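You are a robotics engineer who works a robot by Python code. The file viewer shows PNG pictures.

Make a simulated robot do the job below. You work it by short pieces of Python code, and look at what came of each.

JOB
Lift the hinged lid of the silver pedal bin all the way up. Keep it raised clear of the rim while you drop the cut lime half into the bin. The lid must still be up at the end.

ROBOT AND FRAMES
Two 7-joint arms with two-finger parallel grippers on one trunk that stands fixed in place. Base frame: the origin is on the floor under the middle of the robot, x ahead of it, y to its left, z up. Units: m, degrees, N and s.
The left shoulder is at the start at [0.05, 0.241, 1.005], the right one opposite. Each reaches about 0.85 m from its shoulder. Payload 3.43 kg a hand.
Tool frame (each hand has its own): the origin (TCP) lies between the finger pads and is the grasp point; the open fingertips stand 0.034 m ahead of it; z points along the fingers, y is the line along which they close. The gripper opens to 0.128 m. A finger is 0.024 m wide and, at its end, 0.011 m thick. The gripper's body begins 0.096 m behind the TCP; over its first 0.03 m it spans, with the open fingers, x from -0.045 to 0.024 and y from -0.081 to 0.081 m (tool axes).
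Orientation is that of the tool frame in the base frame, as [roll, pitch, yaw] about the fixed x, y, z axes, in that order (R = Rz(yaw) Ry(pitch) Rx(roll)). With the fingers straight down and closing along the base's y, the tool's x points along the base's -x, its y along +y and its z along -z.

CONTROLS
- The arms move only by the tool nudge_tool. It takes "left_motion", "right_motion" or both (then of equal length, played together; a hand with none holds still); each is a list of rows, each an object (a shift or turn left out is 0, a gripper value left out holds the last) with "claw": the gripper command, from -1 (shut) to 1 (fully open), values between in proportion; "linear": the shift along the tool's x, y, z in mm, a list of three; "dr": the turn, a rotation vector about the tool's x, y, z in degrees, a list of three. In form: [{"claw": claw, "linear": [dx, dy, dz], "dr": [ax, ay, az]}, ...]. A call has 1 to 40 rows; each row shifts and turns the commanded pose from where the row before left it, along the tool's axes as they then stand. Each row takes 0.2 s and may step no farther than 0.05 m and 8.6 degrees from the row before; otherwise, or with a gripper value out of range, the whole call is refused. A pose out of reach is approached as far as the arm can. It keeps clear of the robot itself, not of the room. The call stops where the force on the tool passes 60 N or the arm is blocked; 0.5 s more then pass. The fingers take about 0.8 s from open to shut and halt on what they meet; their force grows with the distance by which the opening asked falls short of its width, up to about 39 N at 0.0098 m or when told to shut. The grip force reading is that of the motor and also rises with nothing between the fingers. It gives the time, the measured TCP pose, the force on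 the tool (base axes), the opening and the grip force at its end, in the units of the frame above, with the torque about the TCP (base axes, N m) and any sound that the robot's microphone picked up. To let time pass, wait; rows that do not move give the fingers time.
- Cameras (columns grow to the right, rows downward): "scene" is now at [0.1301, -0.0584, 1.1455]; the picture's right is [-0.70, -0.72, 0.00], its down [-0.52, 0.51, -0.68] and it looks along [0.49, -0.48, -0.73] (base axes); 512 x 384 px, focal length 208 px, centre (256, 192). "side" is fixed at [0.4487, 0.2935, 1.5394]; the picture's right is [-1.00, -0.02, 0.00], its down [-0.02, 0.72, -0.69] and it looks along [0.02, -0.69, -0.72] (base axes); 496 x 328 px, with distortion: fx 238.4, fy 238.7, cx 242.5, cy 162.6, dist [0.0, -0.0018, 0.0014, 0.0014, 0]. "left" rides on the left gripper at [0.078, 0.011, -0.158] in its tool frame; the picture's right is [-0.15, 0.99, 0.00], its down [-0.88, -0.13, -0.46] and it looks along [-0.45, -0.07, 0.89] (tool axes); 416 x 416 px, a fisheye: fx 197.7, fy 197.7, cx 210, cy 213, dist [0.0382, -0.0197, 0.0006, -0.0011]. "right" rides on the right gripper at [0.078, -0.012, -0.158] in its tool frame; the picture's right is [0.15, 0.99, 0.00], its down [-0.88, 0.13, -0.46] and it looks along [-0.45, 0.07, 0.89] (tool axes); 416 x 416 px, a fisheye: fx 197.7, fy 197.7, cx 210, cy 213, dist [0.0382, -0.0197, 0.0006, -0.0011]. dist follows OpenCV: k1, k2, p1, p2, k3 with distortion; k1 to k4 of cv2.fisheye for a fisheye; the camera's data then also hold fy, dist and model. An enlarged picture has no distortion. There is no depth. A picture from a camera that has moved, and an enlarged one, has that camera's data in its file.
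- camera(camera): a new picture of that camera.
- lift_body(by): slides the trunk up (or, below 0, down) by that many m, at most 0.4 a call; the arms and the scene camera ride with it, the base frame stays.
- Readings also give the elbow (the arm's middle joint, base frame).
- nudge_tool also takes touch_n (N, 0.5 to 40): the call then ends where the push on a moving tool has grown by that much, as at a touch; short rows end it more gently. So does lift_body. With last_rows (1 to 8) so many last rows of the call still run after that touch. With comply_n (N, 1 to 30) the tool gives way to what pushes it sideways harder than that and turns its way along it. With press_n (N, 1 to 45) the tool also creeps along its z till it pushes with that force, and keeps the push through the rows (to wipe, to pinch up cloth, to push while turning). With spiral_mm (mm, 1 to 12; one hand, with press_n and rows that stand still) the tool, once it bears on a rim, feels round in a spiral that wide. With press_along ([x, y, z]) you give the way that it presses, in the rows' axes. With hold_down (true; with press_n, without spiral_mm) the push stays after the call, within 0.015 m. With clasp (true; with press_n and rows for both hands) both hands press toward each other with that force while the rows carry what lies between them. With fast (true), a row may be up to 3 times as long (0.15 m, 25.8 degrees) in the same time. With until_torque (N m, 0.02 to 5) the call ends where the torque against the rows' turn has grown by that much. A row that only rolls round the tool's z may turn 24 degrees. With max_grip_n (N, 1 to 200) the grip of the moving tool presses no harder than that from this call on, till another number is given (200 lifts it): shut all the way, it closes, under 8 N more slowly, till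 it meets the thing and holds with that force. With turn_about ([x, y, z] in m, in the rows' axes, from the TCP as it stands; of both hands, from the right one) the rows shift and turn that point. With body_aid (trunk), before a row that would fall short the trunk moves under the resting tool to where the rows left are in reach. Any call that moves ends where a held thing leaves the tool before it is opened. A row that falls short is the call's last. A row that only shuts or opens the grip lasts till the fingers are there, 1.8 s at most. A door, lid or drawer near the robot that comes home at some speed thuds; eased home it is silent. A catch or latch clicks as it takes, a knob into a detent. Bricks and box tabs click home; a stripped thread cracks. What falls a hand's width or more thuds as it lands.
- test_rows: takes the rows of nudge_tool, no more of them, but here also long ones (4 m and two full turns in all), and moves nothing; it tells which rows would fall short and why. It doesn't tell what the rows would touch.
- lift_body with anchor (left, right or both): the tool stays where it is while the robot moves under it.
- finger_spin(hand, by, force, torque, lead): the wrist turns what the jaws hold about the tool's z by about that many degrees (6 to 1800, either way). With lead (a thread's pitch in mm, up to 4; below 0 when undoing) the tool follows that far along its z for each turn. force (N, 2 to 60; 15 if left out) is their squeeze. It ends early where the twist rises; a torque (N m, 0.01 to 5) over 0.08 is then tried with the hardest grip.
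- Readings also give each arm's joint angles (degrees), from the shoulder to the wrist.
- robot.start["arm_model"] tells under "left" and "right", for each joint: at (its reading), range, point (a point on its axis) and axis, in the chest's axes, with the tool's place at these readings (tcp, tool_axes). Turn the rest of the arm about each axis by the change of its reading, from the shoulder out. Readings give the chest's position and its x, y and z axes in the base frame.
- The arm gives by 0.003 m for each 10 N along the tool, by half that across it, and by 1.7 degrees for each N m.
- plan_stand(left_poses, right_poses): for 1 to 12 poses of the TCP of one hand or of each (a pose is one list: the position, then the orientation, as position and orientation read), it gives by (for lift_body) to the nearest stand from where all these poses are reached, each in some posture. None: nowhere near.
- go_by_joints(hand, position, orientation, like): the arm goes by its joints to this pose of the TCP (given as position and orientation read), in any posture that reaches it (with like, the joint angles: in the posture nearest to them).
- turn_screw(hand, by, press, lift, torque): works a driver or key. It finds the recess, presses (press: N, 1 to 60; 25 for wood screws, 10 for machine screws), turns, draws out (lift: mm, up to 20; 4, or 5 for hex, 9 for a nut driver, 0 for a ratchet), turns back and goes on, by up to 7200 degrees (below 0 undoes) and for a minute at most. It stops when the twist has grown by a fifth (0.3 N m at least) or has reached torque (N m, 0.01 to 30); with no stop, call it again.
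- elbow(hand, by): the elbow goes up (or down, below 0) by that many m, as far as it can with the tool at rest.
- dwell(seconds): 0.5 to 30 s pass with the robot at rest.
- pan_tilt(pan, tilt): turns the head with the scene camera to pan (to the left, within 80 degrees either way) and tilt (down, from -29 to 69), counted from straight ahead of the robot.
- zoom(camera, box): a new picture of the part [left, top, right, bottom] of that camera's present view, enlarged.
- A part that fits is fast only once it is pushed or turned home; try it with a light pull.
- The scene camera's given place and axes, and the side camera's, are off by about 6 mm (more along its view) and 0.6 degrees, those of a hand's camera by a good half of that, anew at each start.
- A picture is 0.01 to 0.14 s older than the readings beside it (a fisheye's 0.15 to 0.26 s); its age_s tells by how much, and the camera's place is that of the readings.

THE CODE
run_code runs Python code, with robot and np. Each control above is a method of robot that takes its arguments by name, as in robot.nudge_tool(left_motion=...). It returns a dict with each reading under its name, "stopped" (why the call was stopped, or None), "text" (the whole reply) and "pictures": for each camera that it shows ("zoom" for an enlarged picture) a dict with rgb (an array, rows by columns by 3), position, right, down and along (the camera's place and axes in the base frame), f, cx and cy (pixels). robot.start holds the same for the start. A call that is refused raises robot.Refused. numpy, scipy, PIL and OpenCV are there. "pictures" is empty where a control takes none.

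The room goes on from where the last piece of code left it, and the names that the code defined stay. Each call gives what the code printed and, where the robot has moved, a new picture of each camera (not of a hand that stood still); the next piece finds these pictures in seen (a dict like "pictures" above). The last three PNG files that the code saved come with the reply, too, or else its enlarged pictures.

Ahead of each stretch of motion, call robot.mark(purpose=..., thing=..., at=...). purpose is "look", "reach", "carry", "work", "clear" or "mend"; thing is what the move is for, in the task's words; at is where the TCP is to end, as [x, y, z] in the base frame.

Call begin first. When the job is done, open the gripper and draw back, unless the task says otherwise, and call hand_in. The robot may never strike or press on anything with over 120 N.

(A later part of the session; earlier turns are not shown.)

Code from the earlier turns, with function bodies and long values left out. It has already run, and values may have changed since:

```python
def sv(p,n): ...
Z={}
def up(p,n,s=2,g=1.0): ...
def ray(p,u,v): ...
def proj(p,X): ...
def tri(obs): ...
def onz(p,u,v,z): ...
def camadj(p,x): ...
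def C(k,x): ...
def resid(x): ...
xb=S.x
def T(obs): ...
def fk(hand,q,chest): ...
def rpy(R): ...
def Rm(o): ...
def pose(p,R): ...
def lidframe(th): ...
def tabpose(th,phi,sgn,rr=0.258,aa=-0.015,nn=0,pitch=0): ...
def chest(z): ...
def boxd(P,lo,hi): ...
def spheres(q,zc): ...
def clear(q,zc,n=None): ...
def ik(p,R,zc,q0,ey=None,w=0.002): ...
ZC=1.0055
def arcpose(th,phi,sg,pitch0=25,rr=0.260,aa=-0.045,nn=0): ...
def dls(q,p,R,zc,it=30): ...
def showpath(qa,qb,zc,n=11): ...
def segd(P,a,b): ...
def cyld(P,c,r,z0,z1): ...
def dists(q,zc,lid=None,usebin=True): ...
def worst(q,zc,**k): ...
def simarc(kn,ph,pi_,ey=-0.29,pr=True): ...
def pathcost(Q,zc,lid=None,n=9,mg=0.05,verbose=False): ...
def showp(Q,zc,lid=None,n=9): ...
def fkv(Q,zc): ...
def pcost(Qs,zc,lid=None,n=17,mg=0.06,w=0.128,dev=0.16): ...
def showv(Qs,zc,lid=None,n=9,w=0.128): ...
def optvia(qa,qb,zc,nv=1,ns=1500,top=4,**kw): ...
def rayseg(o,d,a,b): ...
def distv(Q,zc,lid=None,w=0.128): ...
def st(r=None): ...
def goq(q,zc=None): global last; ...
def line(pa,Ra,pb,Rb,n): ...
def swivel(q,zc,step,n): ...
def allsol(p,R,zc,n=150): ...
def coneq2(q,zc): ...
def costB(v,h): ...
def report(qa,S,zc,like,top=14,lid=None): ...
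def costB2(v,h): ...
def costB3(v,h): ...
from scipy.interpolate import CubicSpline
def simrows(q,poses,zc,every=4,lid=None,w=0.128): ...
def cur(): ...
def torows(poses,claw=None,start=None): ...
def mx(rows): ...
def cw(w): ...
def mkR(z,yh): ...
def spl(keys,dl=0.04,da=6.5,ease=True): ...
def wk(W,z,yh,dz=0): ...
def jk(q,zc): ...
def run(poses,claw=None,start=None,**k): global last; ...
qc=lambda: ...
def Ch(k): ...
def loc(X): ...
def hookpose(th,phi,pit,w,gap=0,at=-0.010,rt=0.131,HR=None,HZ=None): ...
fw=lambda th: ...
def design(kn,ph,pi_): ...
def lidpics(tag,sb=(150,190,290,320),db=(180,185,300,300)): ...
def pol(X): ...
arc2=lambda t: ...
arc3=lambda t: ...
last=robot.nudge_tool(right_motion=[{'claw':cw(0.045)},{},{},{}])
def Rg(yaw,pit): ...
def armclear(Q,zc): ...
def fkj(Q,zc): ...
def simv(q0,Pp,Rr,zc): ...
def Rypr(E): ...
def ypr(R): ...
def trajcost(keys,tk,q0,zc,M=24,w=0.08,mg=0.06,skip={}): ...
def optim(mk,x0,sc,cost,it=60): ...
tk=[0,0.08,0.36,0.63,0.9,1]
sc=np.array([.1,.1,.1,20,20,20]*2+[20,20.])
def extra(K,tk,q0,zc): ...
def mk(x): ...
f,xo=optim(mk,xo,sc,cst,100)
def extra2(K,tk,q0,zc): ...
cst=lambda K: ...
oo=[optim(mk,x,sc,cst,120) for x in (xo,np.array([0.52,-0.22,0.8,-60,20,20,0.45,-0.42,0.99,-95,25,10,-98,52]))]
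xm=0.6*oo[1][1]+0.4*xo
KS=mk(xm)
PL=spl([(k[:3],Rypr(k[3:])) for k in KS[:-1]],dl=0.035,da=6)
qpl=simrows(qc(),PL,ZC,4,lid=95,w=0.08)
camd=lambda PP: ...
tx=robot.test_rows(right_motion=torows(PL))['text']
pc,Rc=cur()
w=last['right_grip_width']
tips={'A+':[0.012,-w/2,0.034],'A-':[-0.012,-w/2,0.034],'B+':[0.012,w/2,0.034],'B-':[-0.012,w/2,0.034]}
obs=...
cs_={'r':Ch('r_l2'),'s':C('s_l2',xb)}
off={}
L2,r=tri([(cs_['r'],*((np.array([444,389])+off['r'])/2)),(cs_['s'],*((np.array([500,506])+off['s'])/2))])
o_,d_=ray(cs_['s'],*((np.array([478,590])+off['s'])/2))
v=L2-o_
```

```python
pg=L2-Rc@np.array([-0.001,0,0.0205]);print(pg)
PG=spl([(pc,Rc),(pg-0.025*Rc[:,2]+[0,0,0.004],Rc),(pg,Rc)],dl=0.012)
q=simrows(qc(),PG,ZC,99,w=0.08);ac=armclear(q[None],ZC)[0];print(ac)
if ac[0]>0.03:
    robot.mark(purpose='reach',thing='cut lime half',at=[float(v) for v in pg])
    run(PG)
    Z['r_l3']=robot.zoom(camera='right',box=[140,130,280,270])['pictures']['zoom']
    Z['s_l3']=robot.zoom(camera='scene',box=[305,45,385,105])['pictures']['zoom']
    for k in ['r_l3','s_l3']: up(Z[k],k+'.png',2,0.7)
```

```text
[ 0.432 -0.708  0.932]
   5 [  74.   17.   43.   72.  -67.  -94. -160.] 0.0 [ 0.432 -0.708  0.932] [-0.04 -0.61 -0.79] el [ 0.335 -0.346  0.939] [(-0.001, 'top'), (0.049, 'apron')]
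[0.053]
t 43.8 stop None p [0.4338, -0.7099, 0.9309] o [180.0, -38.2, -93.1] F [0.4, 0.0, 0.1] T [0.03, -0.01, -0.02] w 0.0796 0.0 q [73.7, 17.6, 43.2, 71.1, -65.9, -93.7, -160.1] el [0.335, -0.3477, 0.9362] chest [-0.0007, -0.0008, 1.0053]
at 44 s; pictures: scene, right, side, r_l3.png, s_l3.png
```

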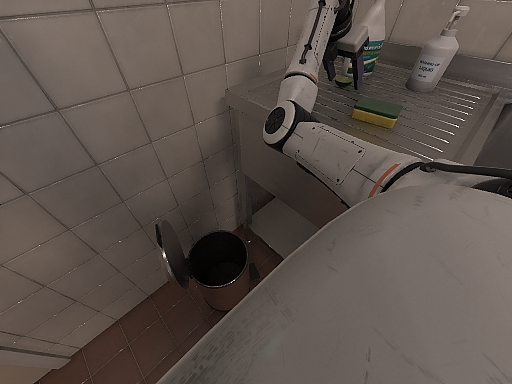

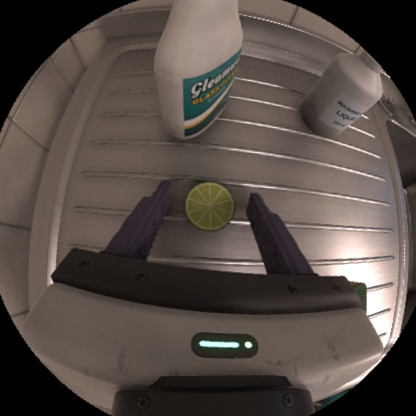

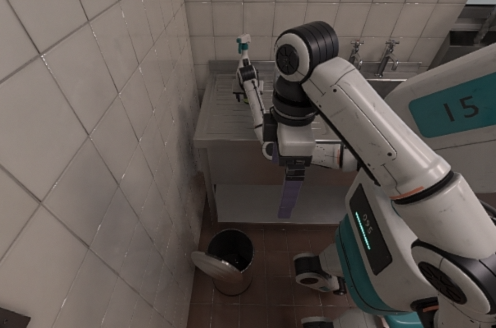

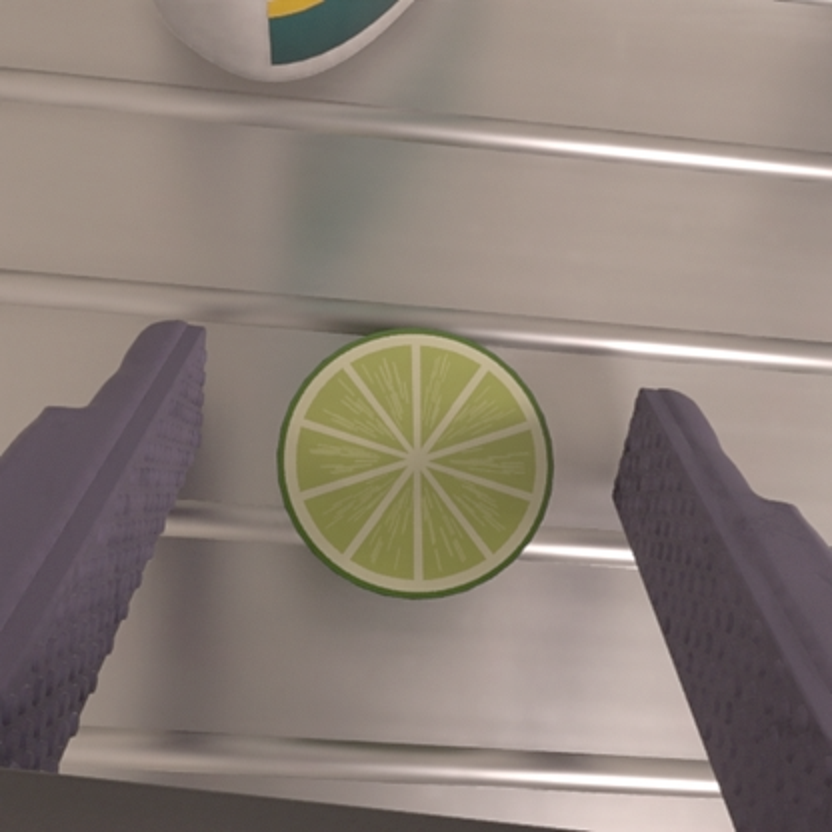

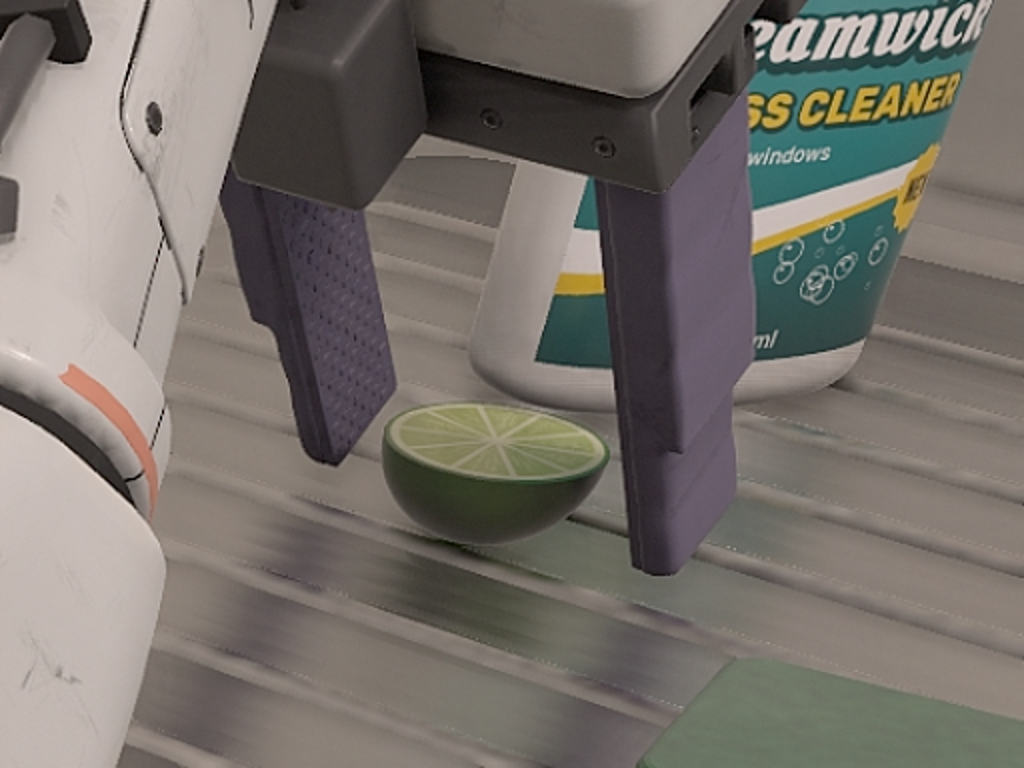

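```python
last=robot.nudge_tool(right_motion=[{'claw':-1}],max_grip_n=12);st()
Z['r_l4']=robot.zoom(camera='right',box=[140,130,280,270])['pictures']['zoom']
Z['s_l4']=robot.zoom(camera='scene',box=[305,45,385,105])['pictures']['zoom']
for k in ['r_l4','s_l4']: up(Z[k],k+'.png',2,0.7)
pc,Rc=cur();e0=ypr(Rc)
LD=np.array([0.517,-0.228,0.365])
def mkd(x):
    R=Rypr(np.array([x[12],x[13],0.]));pd=LD-0.02*R[:,2]
    return np.array([np.r_[pc,e0],np.r_[pc+[0,0.025,0.05],e0],x[:6],x[6:12],np.r_[pd+[-0.012,0,0.13],x[12]-5,x[13]-5,0],np.r_[pd,x[12],x[13],0]])
tkd=[0,0.07,0.33,0.58,0.87,1]
def cstd(K):
    X=CubicSpline(tkd,K,axis=1,bc_type='natural')(np.linspace(0,1,25))
    return trajcost(K,tkd,qc(),ZC,mg=0.055,w=0.05,skip={'bin':slice(0,-4),'top':slice(3,None),'apron':slice(3,None),'sponge':slice(2,None),'bottle':slice(2,None)})+0.004*np.maximum(0,52-K[:,-1,4])**2
od=[optim(mkd,np.array(x0),sc,cstd,120) for x0 in (np.r_[xm[6:12],xm[:6],-15,55],[0.45,-0.42,1.0,-80,30,10,0.5,-0.26,0.8,-45,25,10,-25,55])]
for f,x in od:
    print(f,x);KD=mkd(x);PD=spl([(k[:3],Rypr(k[3:])) for k in KD],dl=0.032,da=6);print(len(PD));qd=simrows(qc(),PD,ZC,3,lid=95,w=0.05)
    print(robot.test_rows(right_motion=torows(PD[:40]))['text'],camd(PD))
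```

```text
t 46.7 stop None p [0.4339, -0.7099, 0.9309] o [-179.9, -38.2, -93.1] F [-0.5, 0.1, 0.0] T [0.01, -0.02, 0.0] w 0.0479 9.7 q [73.7, 17.6, 43.2, 71.2, -65.8, -93.7, -160.1] el [0.335, -0.3477, 0.9362] chest [-0.0007, -0.0007, 1.0052]
1.8288446111521914 [  0.442  -0.452   1.023 -88.252  23.56    0.038   0.499  -0.316   0.844 -48.596   3.6    -1.656 -12.59   51.464]
34
   2 [  80.   15.   37.   73.  -71. -101. -163.] 0.0 [ 0.434 -0.67   0.999] [-0.03 -0.63 -0.78] el [ 0.345 -0.333  0.97 ] [(0.065, 'top'), (0.075, 'sponge')]
   5 [  76.    5.   27.   87.  -78. -105. -165.] 0.0 [ 0.434 -0.586  1.039] [-0.05 -0.73 -0.68] el [ 0.353 -0.277  0.947] [(0.102, 'sponge'), (0.107, 'top')]
   8 [  63.   -6.   13.  100.  -85. -105. -162.] 0.0 [ 0.438 -0.492  1.035] [-0.02 -0.87 -0.5 ] el [ 0.334 -0.215  0.882] [(0.084, 'torso'), (0.107, 'top')]
   11 [  44.  -13.   -2.  111.  -89.  -98. -154.] 0.0 [ 0.453 -0.408  0.998] [ 0.13 -0.95 -0.27] el [ 0.273 -0.174  0.8  ] [(0.042, 'torso'), (0.068, 'lhand')]
   14 [  24.  -11.  -13.  117.  -84.  -88. -142.] 0.0 [ 0.476 -0.357  0.936] [ 0.38 -0.92 -0.1 ] el [ 0.19  -0.18   0.735] [(0.022, 'torso'), (0.052, 'top')]
   17 [   8.   -3.  -18.  119.  -75.  -75. -131.] 0.0 [ 0.497 -0.321  0.855] [ 0.63 -0.77 -0.05] el [ 0.11  -0.217  0.702] [(0.035, 'torso'), (0.048, 'thigh')]
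   20 [  -2.    0.  -19.  119.  -63.  -68. -130.] 0.0 [ 0.503 -0.286  0.767] [ 0.78 -0.59 -0.2 ] el [ 0.059 -0.238  0.695] [(0.029, 'thigh'), (0.047, 'torso')]
   23 [  -6.    2.  -18.  117.  -46.  -65. -134.] 0.0 [ 0.498 -0.255  0.678] [ 0.79 -0.43 -0.44] el [ 0.038 -0.245  0.695] [(0.025, 'thigh'), (0.051, 'torso')]
   26 [  -6.    3.  -17.  108.  -31.  -63. -137.] 0.0 [ 0.492 -0.234  0.585] [ 0.72 -0.29 -0.64] el [ 0.039 -0.254  0.695] [(0.033, 'thigh'), (0.061, 'torso')]
   29 [  -3.    5.  -16.   92.  -23.  -54. -137.] 0.0 [ 0.494 -0.224  0.491] [ 0.65 -0.19 -0.74] el [ 0.054 -0.262  0.696] [(0.047, 'thigh'), (0.066, 'torso')]
   32 [   4.    4.  -17.   68.  -23.  -39. -134.] 0.0 [ 0.503 -0.225  0.396] [ 0.61 -0.14 -0.78] el [ 0.091 -0.26   0.698] [(-0.007, 'bin'), (0.064, 'thigh')]
   33 [   6.    4.  -17.   63.  -23.  -36. -134.] 0.0 [ 0.505 -0.225  0.381] [ 0.61 -0.14 -0.78] el [ 0.1   -0.258  0.699] [(-0.023, 'bin'), (0.063, 'torso')]
every row is in reach 0.11331967115172306
1.828844621665083 [  0.442  -0.452   1.023 -88.257  23.574   0.037   0.499  -0.317   0.844 -48.603   3.6    -1.672 -12.599  51.463]
34
   2 [  80.   15.   37.   73.  -71. -101. -163.] 0.0 [ 0.434 -0.67   0.999] [-0.03 -0.63 -0.78] el [ 0.345 -0.333  0.97 ] [(0.065, 'top'), (0.075, 'sponge')]
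   5 [  76.    5.   27.   87.  -78. -105. -165.] 0.0 [ 0.434 -0.586  1.039] [-0.05 -0.73 -0.68] el [ 0.353 -0.277  0.947] [(0.102, 'sponge'), (0.107, 'top')]
   8 [  63.   -6.   13.  100.  -85. -105. -162.] 0.0 [ 0.438 -0.492  1.035] [-0.02 -0.87 -0.5 ] el [ 0.334 -0.215  0.882] [(0.084, 'torso'), (0.107, 'top')]
   11 [  44.  -13.   -2.  111.  -89.  -98. -154.] 0.0 [ 0.453 -0.408  0.998] [ 0.13 -0.95 -0.27] el [ 0.273 -0.173  0.8  ] [(0.042, 'torso'), (0.068, 'lhand')]
   14 [  24.  -11.  -13.  117.  -84.  -88. -142.] 0.0 [ 0.476 -0.357  0.936] [ 0.38 -0.92 -0.1 ] el [ 0.19  -0.18   0.735] [(0.022, 'torso'), (0.052, 'top')]
   17 [   8.   -3.  -18.  119.  -75.  -75. -131.] 0.0 [ 0.497 -0.321  0.855] [ 0.63 -0.77 -0.05] el [ 0.11  -0.217  0.702] [(0.035, 'torso'), (0.048, 'thigh')]
   20 [  -2.    0.  -19.  119.  -63.  -68. -130.] 0.0 [ 0.503 -0.286  0.767] [ 0.78 -0.59 -0.2 ] el [ 0.059 -0.238  0.695] [(0.029, 'thigh'), (0.047, 'torso')]
   23 [  -6.    2.  -18.  117.  -46.  -65. -134.] 0.0 [ 0.498 -0.255  0.678] [ 0.79 -0.43 -0.44] el [ 0.038 -0.245  0.695] [(0.025, 'thigh'), (0.051, 'torso')]
   26 [  -6.    3.  -17.  108.  -31.  -63. -137.] 0.0 [ 0.492 -0.234  0.585] [ 0.72 -0.29 -0.64] el [ 0.039 -0.254  0.695] [(0.033, 'thigh'), (0.061, 'torso')]
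   29 [  -3.    5.  -16.   92.  -23.  -54. -137.] 0.0 [ 0.494 -0.224  0.491] [ 0.65 -0.19 -0.74] el [ 0.054 -0.262  0.696] [(0.047, 'thigh'), (0.066, 'torso')]
   32 [   4.    4.  -17.   68.  -23.  -39. -134.] 0.0 [ 0.503 -0.225  0.396] [ 0.61 -0.14 -0.78] el [ 0.091 -0.26   0.698] [(-0.007, 'bin'), (0.064, 'thigh')]
   33 [   6.    4.  -17.   63.  -23.  -36. -134.] 0.0 [ 0.505 -0.225  0.381] [ 0.61 -0.14 -0.78] el [ 0.1   -0.258  0.699] [(-0.023, 'bin'), (0.063, 'torso')]
every row is in reach 0.11329936567494997
at 47 s; pictures: scene, right, side, r_l4.png, s_l4.png
```

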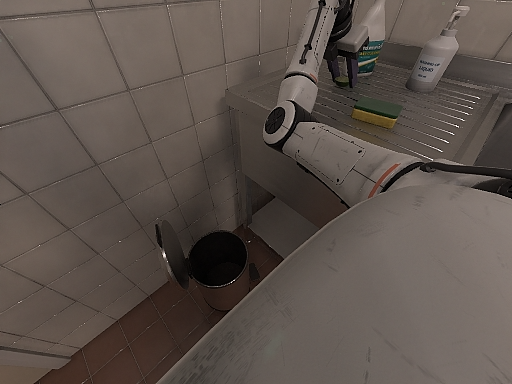

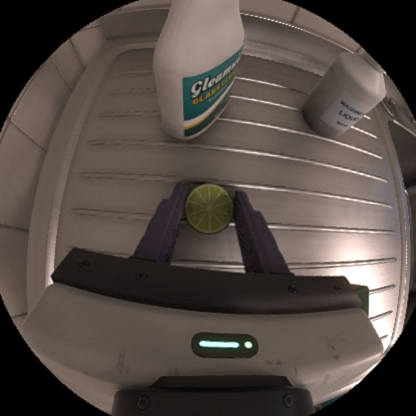

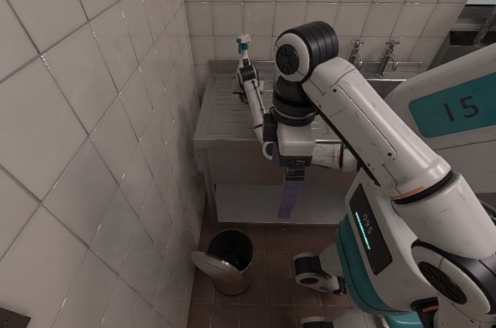

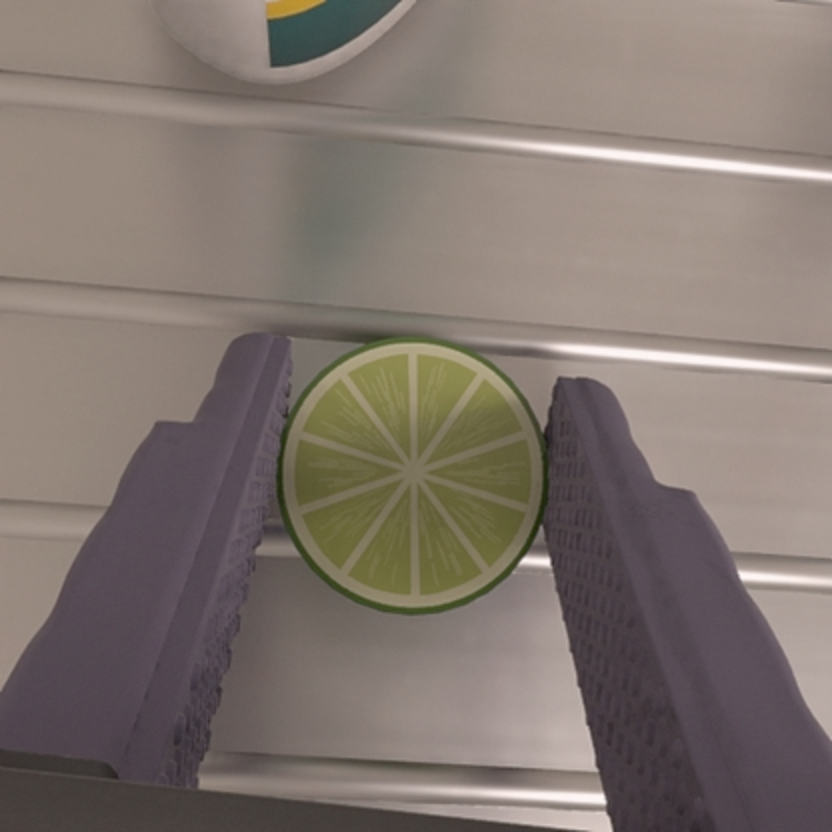

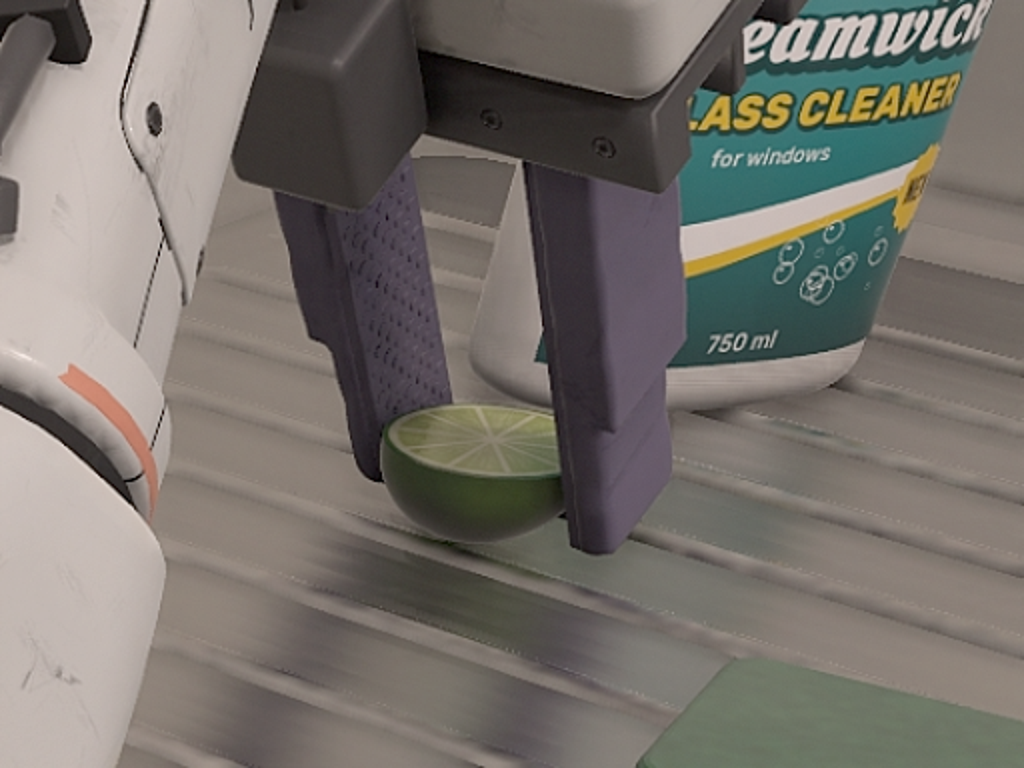

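```python
robot.mark(purpose='carry',thing='cut lime half',at=[float(v) for v in PD[-1][0]])
run(PD);print('pred',qd)
Z['r_d']=robot.zoom(camera='right',box=[100,90,320,310])['pictures']['zoom']
Z['d_d']=robot.zoom(camera='side',box=[170,195,290,310])['pictures']['zoom']
Z['l_d']=robot.zoom(camera='left',box=[130,120,230,220])['pictures']['zoom']
for k in ['r_d','d_d','l_d']: up(Z[k],k+'.png',2,0.6)
```

```text
t 54.0 stop None p [0.5032, -0.2257, 0.3839] o [180.0, -38.7, -12.8] F [0.2, 0.7, 0.1] T [0.02, -0.02, 0.02] w 0.0474 11.2 q [5.8, 5.6, -19.6, 63.8, -22.6, -36.5, -131.5] el [0.0975, -0.2662, 0.6978] chest [-0.0007, -0.0007, 1.0047]
pred [   5.782    4.121  -17.19    62.874  -23.039  -35.528 -133.86 ]
at 54 s; pictures: scene, right, side, r_d.png, d_d.png, l_d.png
```

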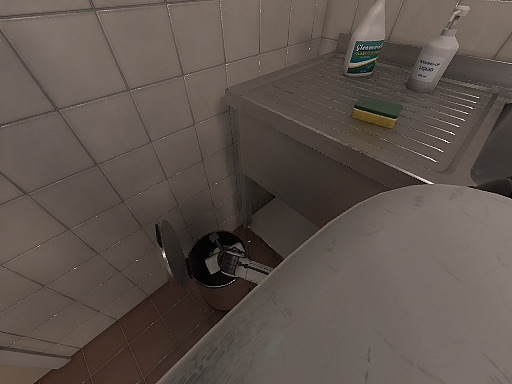

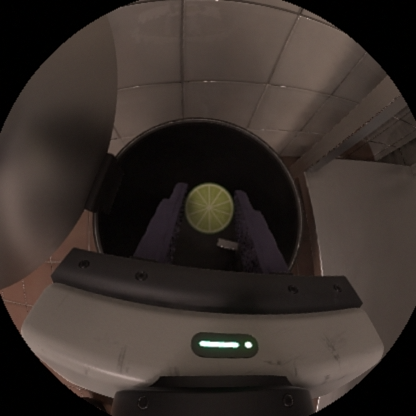

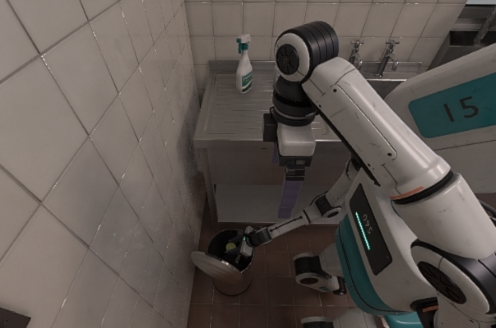

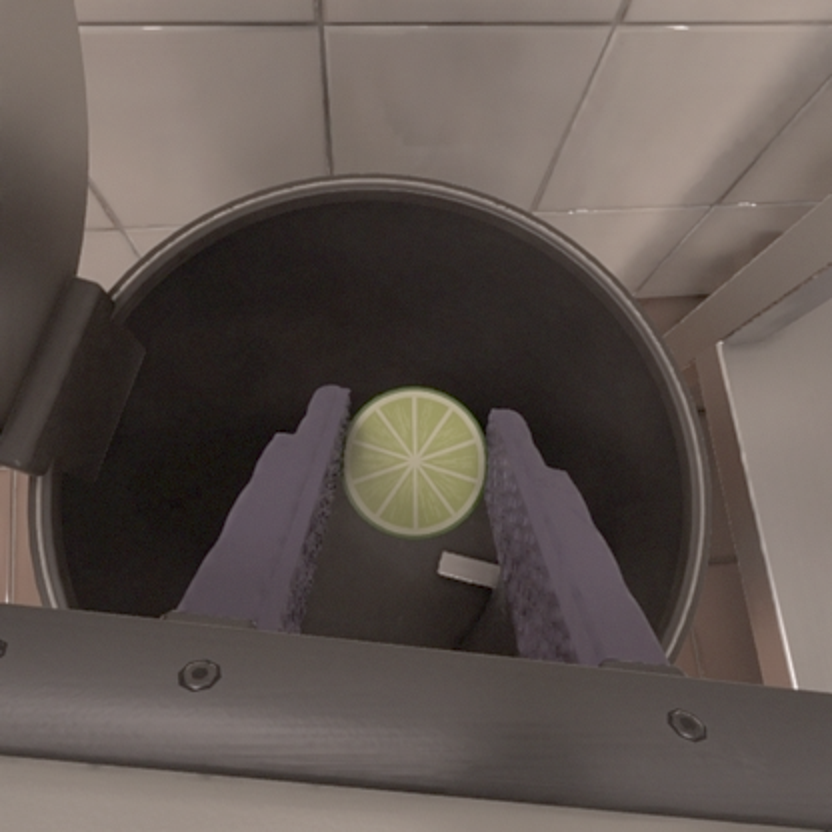

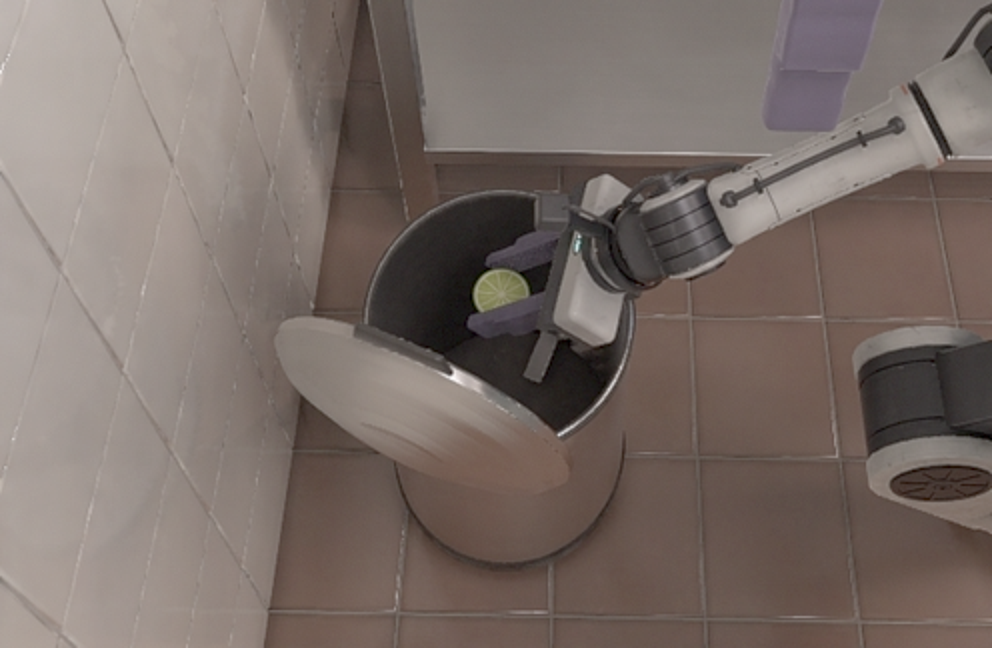

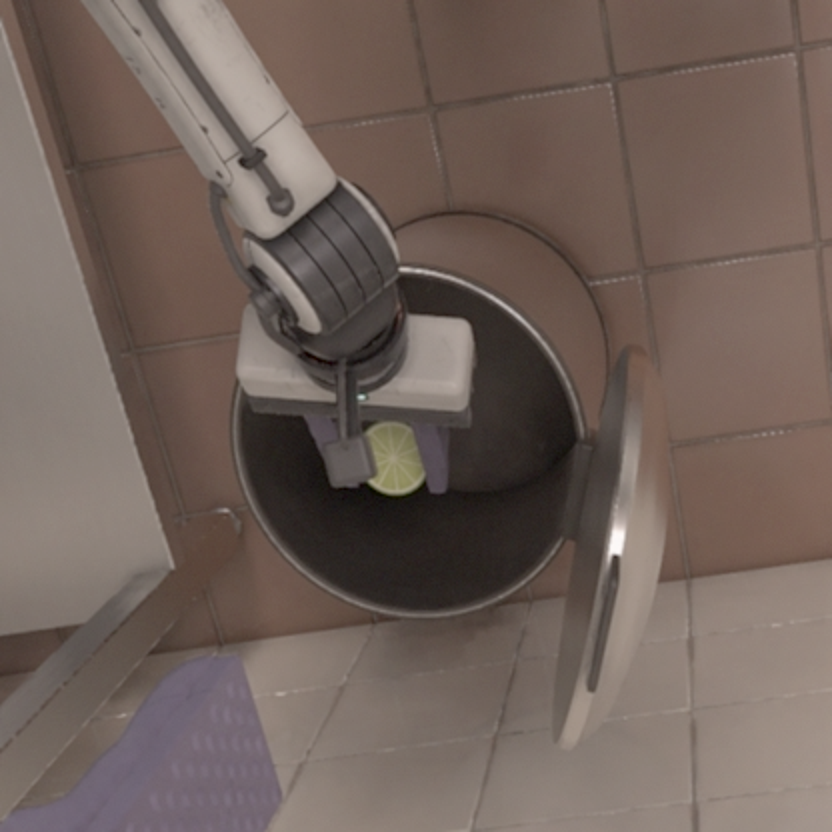

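```python
pc,Rc=cur()
PR=spl([(pc,Rc),(np.array([0.385,-0.25,0.55]),Rg(-3,42))],dl=0.028)
q=simrows(qc(),PR,ZC,3,lid=95,w=0.128);tx=robot.test_rows(right_motion=torows(PR))['text'];print(tx,armclear(q[None],ZC)[0])
if tx=='every row is in reach' and armclear(q[None],ZC)[0][0]>0.04:
    robot.mark(purpose='clear',thing='cut lime half',at=[float(v) for v in PR[-1][0]])
    run([(pc,Rc)]*3+PR,[cw(0.10)]*3+[cw(0.10)]*3+[1.0]*(len(PR)-3));print(last['text'])
    Z['r_e']=robot.zoom(camera='right',box=[100,90,320,310])['pictures']['zoom']
    Z['d_e']=robot.zoom(camera='side',box=[170,195,290,310])['pictures']['zoom']
    Z['l_e']=robot.zoom(camera='left',box=[130,120,230,220])['pictures']['zoom']
    for k in ['r_e','d_e','l_e']: up(Z[k],k+'.png',2,0.6)
```

```text
2 [  -6.   12.  -20.   86.  -19.  -42. -136.] 0.0 [ 0.466 -0.233  0.436] [ 0.65 -0.11 -0.75] el [ 0.04  -0.299  0.7  ] [(0.033, 'bin'), (0.075, 'thigh')]
   5 [ -17.   19.  -19.  106.  -17.  -46. -138.] 0.0 [ 0.422 -0.242  0.498] [ 0.7  -0.07 -0.71] el [-0.018 -0.338  0.718] [(0.073, 'apron'), (0.096, 'bin')]
   8 [ -27.   25.  -17.  120.  -16.  -47. -138.] 0.0 [ 0.385 -0.25   0.55 ] [ 0.74 -0.04 -0.67] el [-0.06  -0.369  0.744] [(0.042, 'apron'), (0.065, 'top')]
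every row is in reach [0.041]
t 57.5 stop None p [0.3863, -0.2486, 0.5492] o [-179.9, -48.0, -2.9] F [-0.3, 0.2, 0.2] T [-0.03, 0.03, -0.01] w 0.1276 0.1 q [-26.3, 25.1, -16.9, 120.2, -16.1, -46.8, -138.1] el [-0.0595, -0.3666, 0.7437] chest [-0.0006, 0.0004, 1.0052]
time: 57.5
left_position: [0.3729, -0.0088, 1.1835]
left_orientation: [-179.9, 0.1, -179.9]
left_contact_force: [0.4, -0.3, -0.4]
left_ft_torque: [0.0, -0.01, -0.02]
left_grip_width: 0.1277
left_grasp_force: 0.1
left_joint angles: [153.3, -7.2, -119.2, 43.1, -21.9, 115.4, -130.6]
left_elbow: [0.196, 0.186, 1.274]
right_position: [0.3863, -0.2486, 0.5492]
right_orientation: [-179.9, -48.0, -2.9]
right_contact_force: [-0.3, 0.2, 0.2]
right_ft_torque: [-0.03, 0.03, -0.01]
right_grip_width: 0.1276
right_grasp_force: 0.1
right_joint angles: [-26.3, 25.1, -16.9, 120.2, -16.1, -46.8, -138.1]
right_elbow: [-0.0595, -0.3666, 0.7437]
right joints allow a turn about the tool's z of: [70.0, -120.0]
trunk travel left (down, up): [-0.176, 0.225]
chest position: [-0.0006, 0.0004, 1.0052]
chest axes: [[1.0, 0.0, -0.0001], [0.0, 1.0, 0.0], [0.0001, 0.0, 1.0]]
head pan, tilt: [-44.2, 46.8]
heard: thud
at 57 s; pictures: scene, right, side, r_e.png, d_e.png, l_e.png
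```

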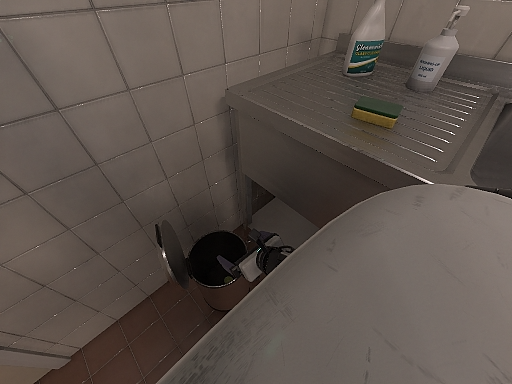

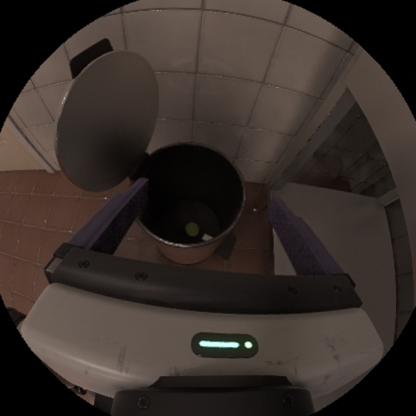

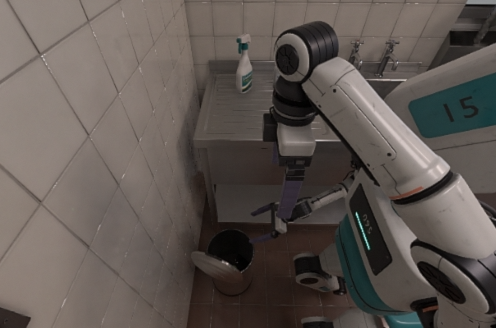

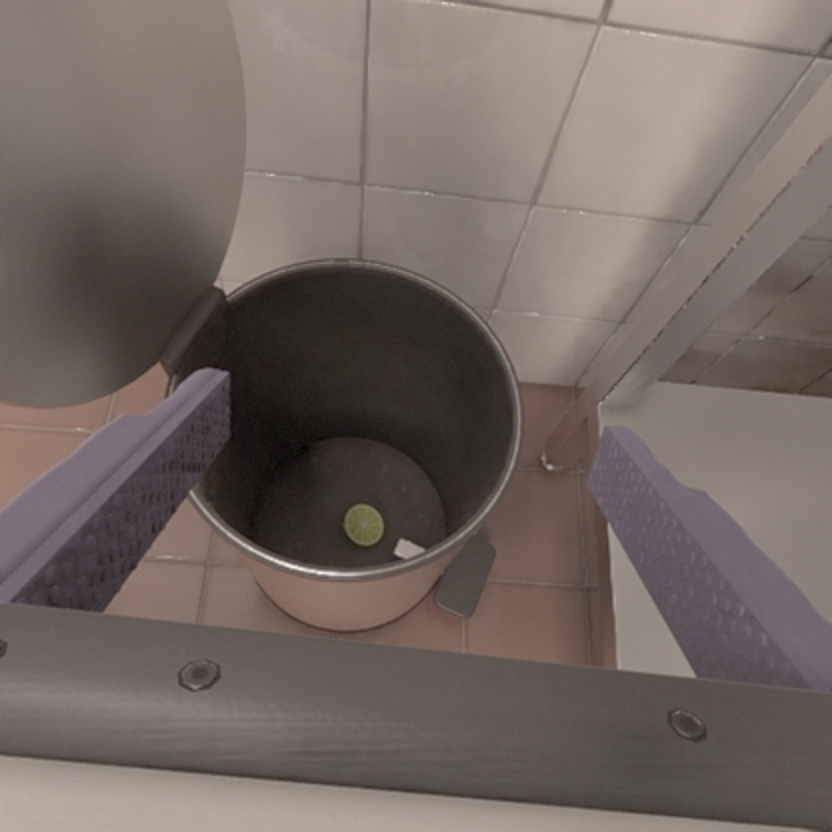

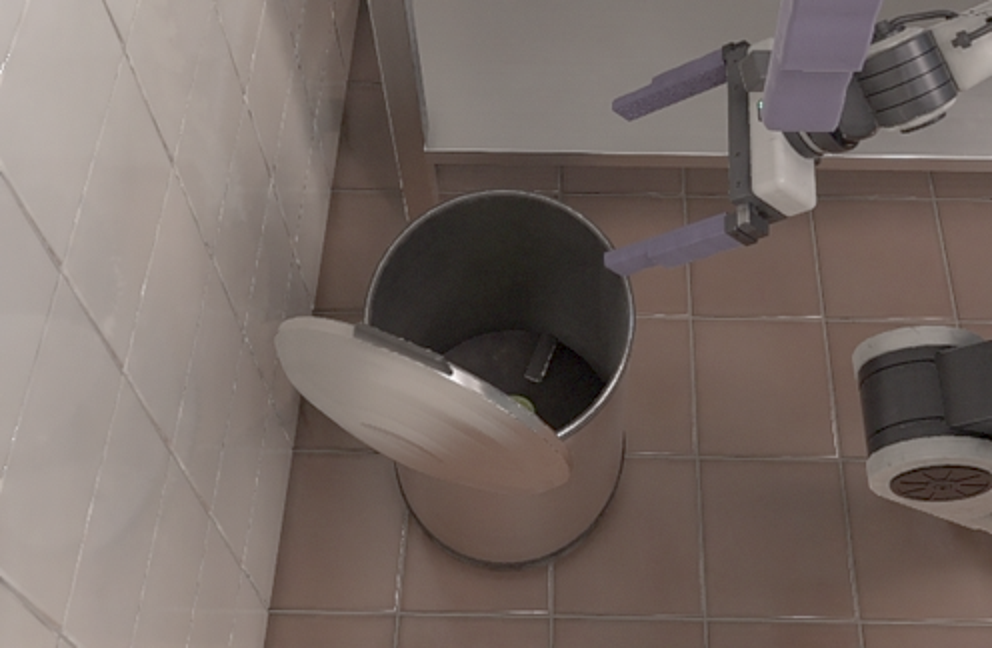

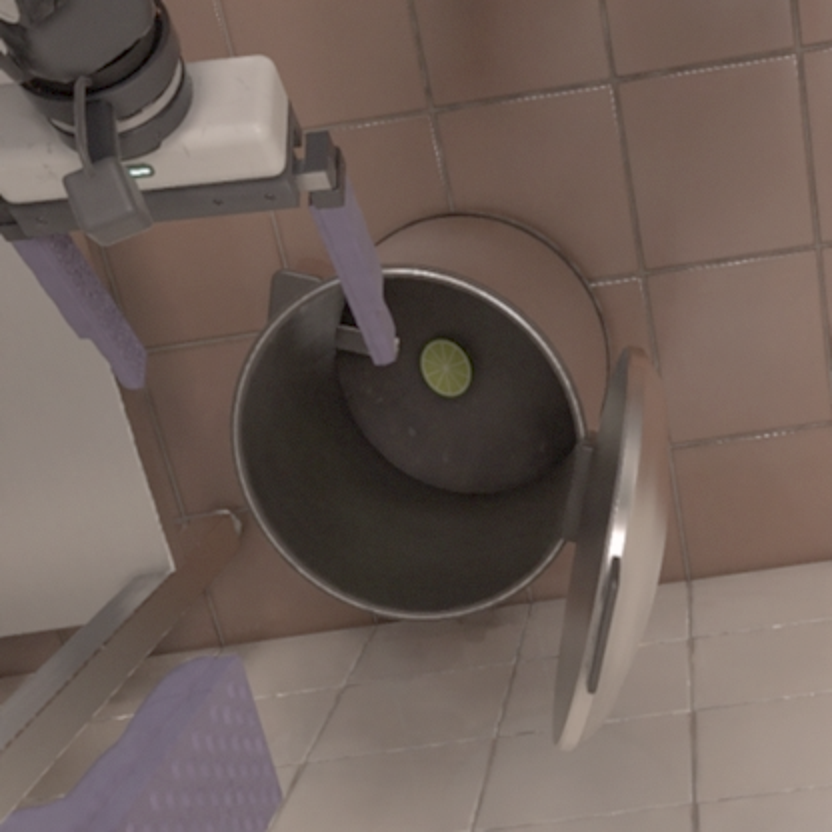

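```python
ims=[]
for s in (2.0,0.7):
    last=robot.dwell(seconds=s)
    ims.append(robot.zoom(camera='left',box=[145,135,220,215])['pictures']['zoom']['rgb'])
st();up({'rgb':np.hstack(ims)},'final.png',2,0.6)
```

```text
t 60.2 stop None p [0.3859, -0.2484, 0.5489] o [-179.9, -48.0, -3.0] F [-0.9, -0.5, -1.3] T [-0.02, -0.02, -0.03] w 0.1276 0.1 q [-26.4, 25.1, -16.9, 120.2, -16.2, -46.8, -138.1] el [-0.058, -0.3643, 0.7432] chest [-0.0007, 0.0004, 1.0052]
at 60 s; pictures: scene, side, final.png
```

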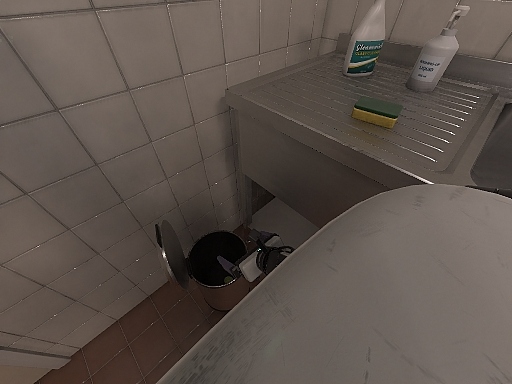

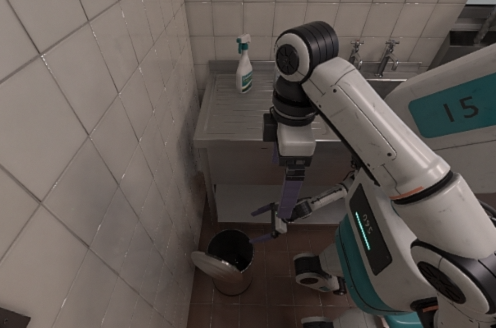

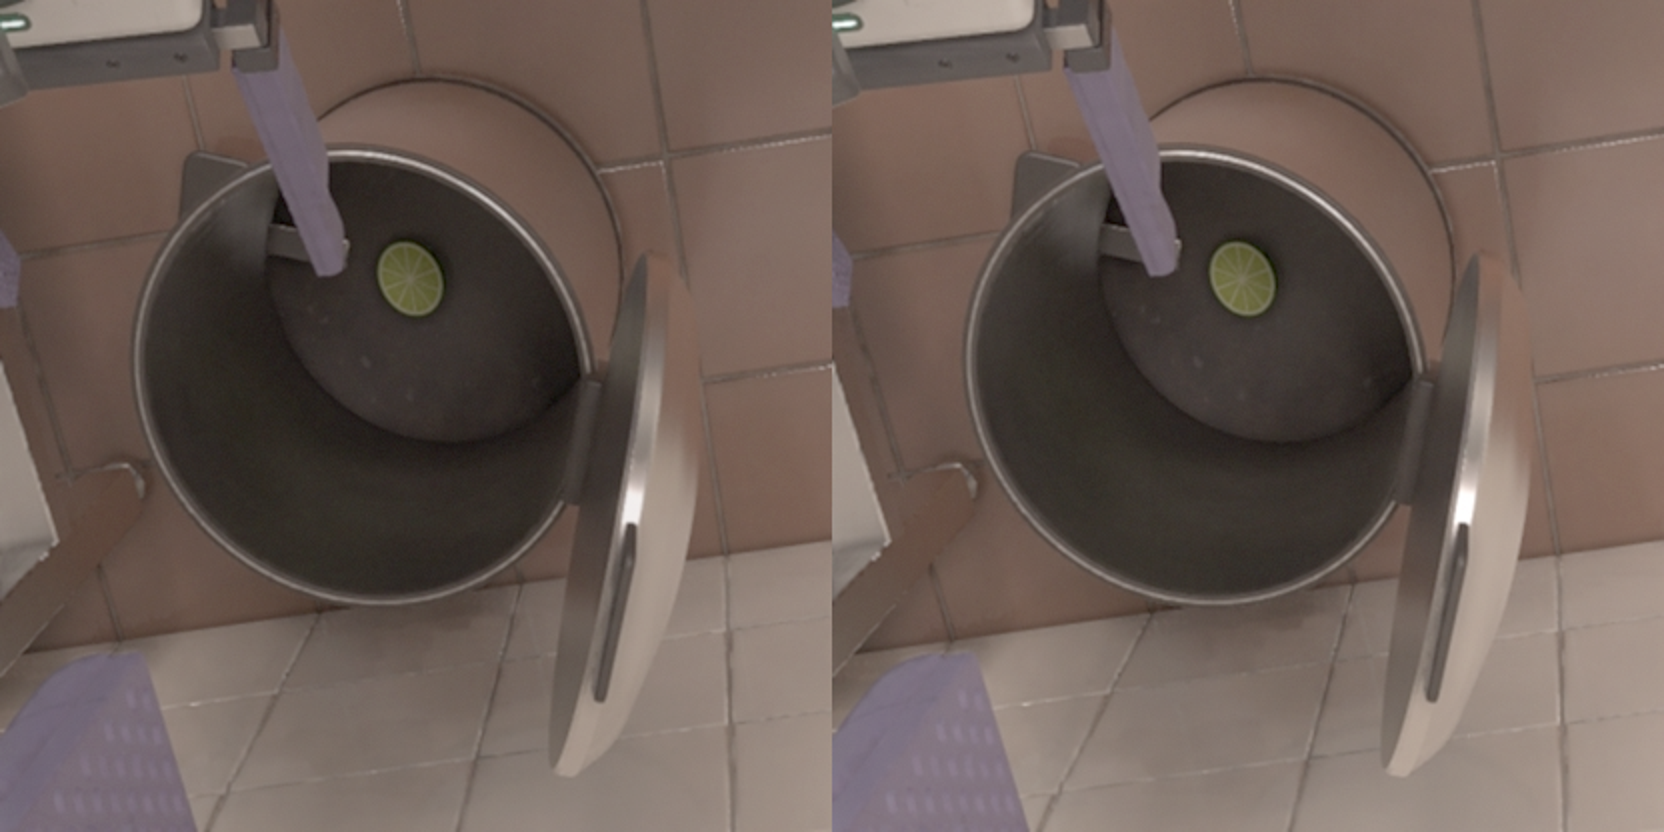

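Request:
hand_in()

```text
Handed in.
```

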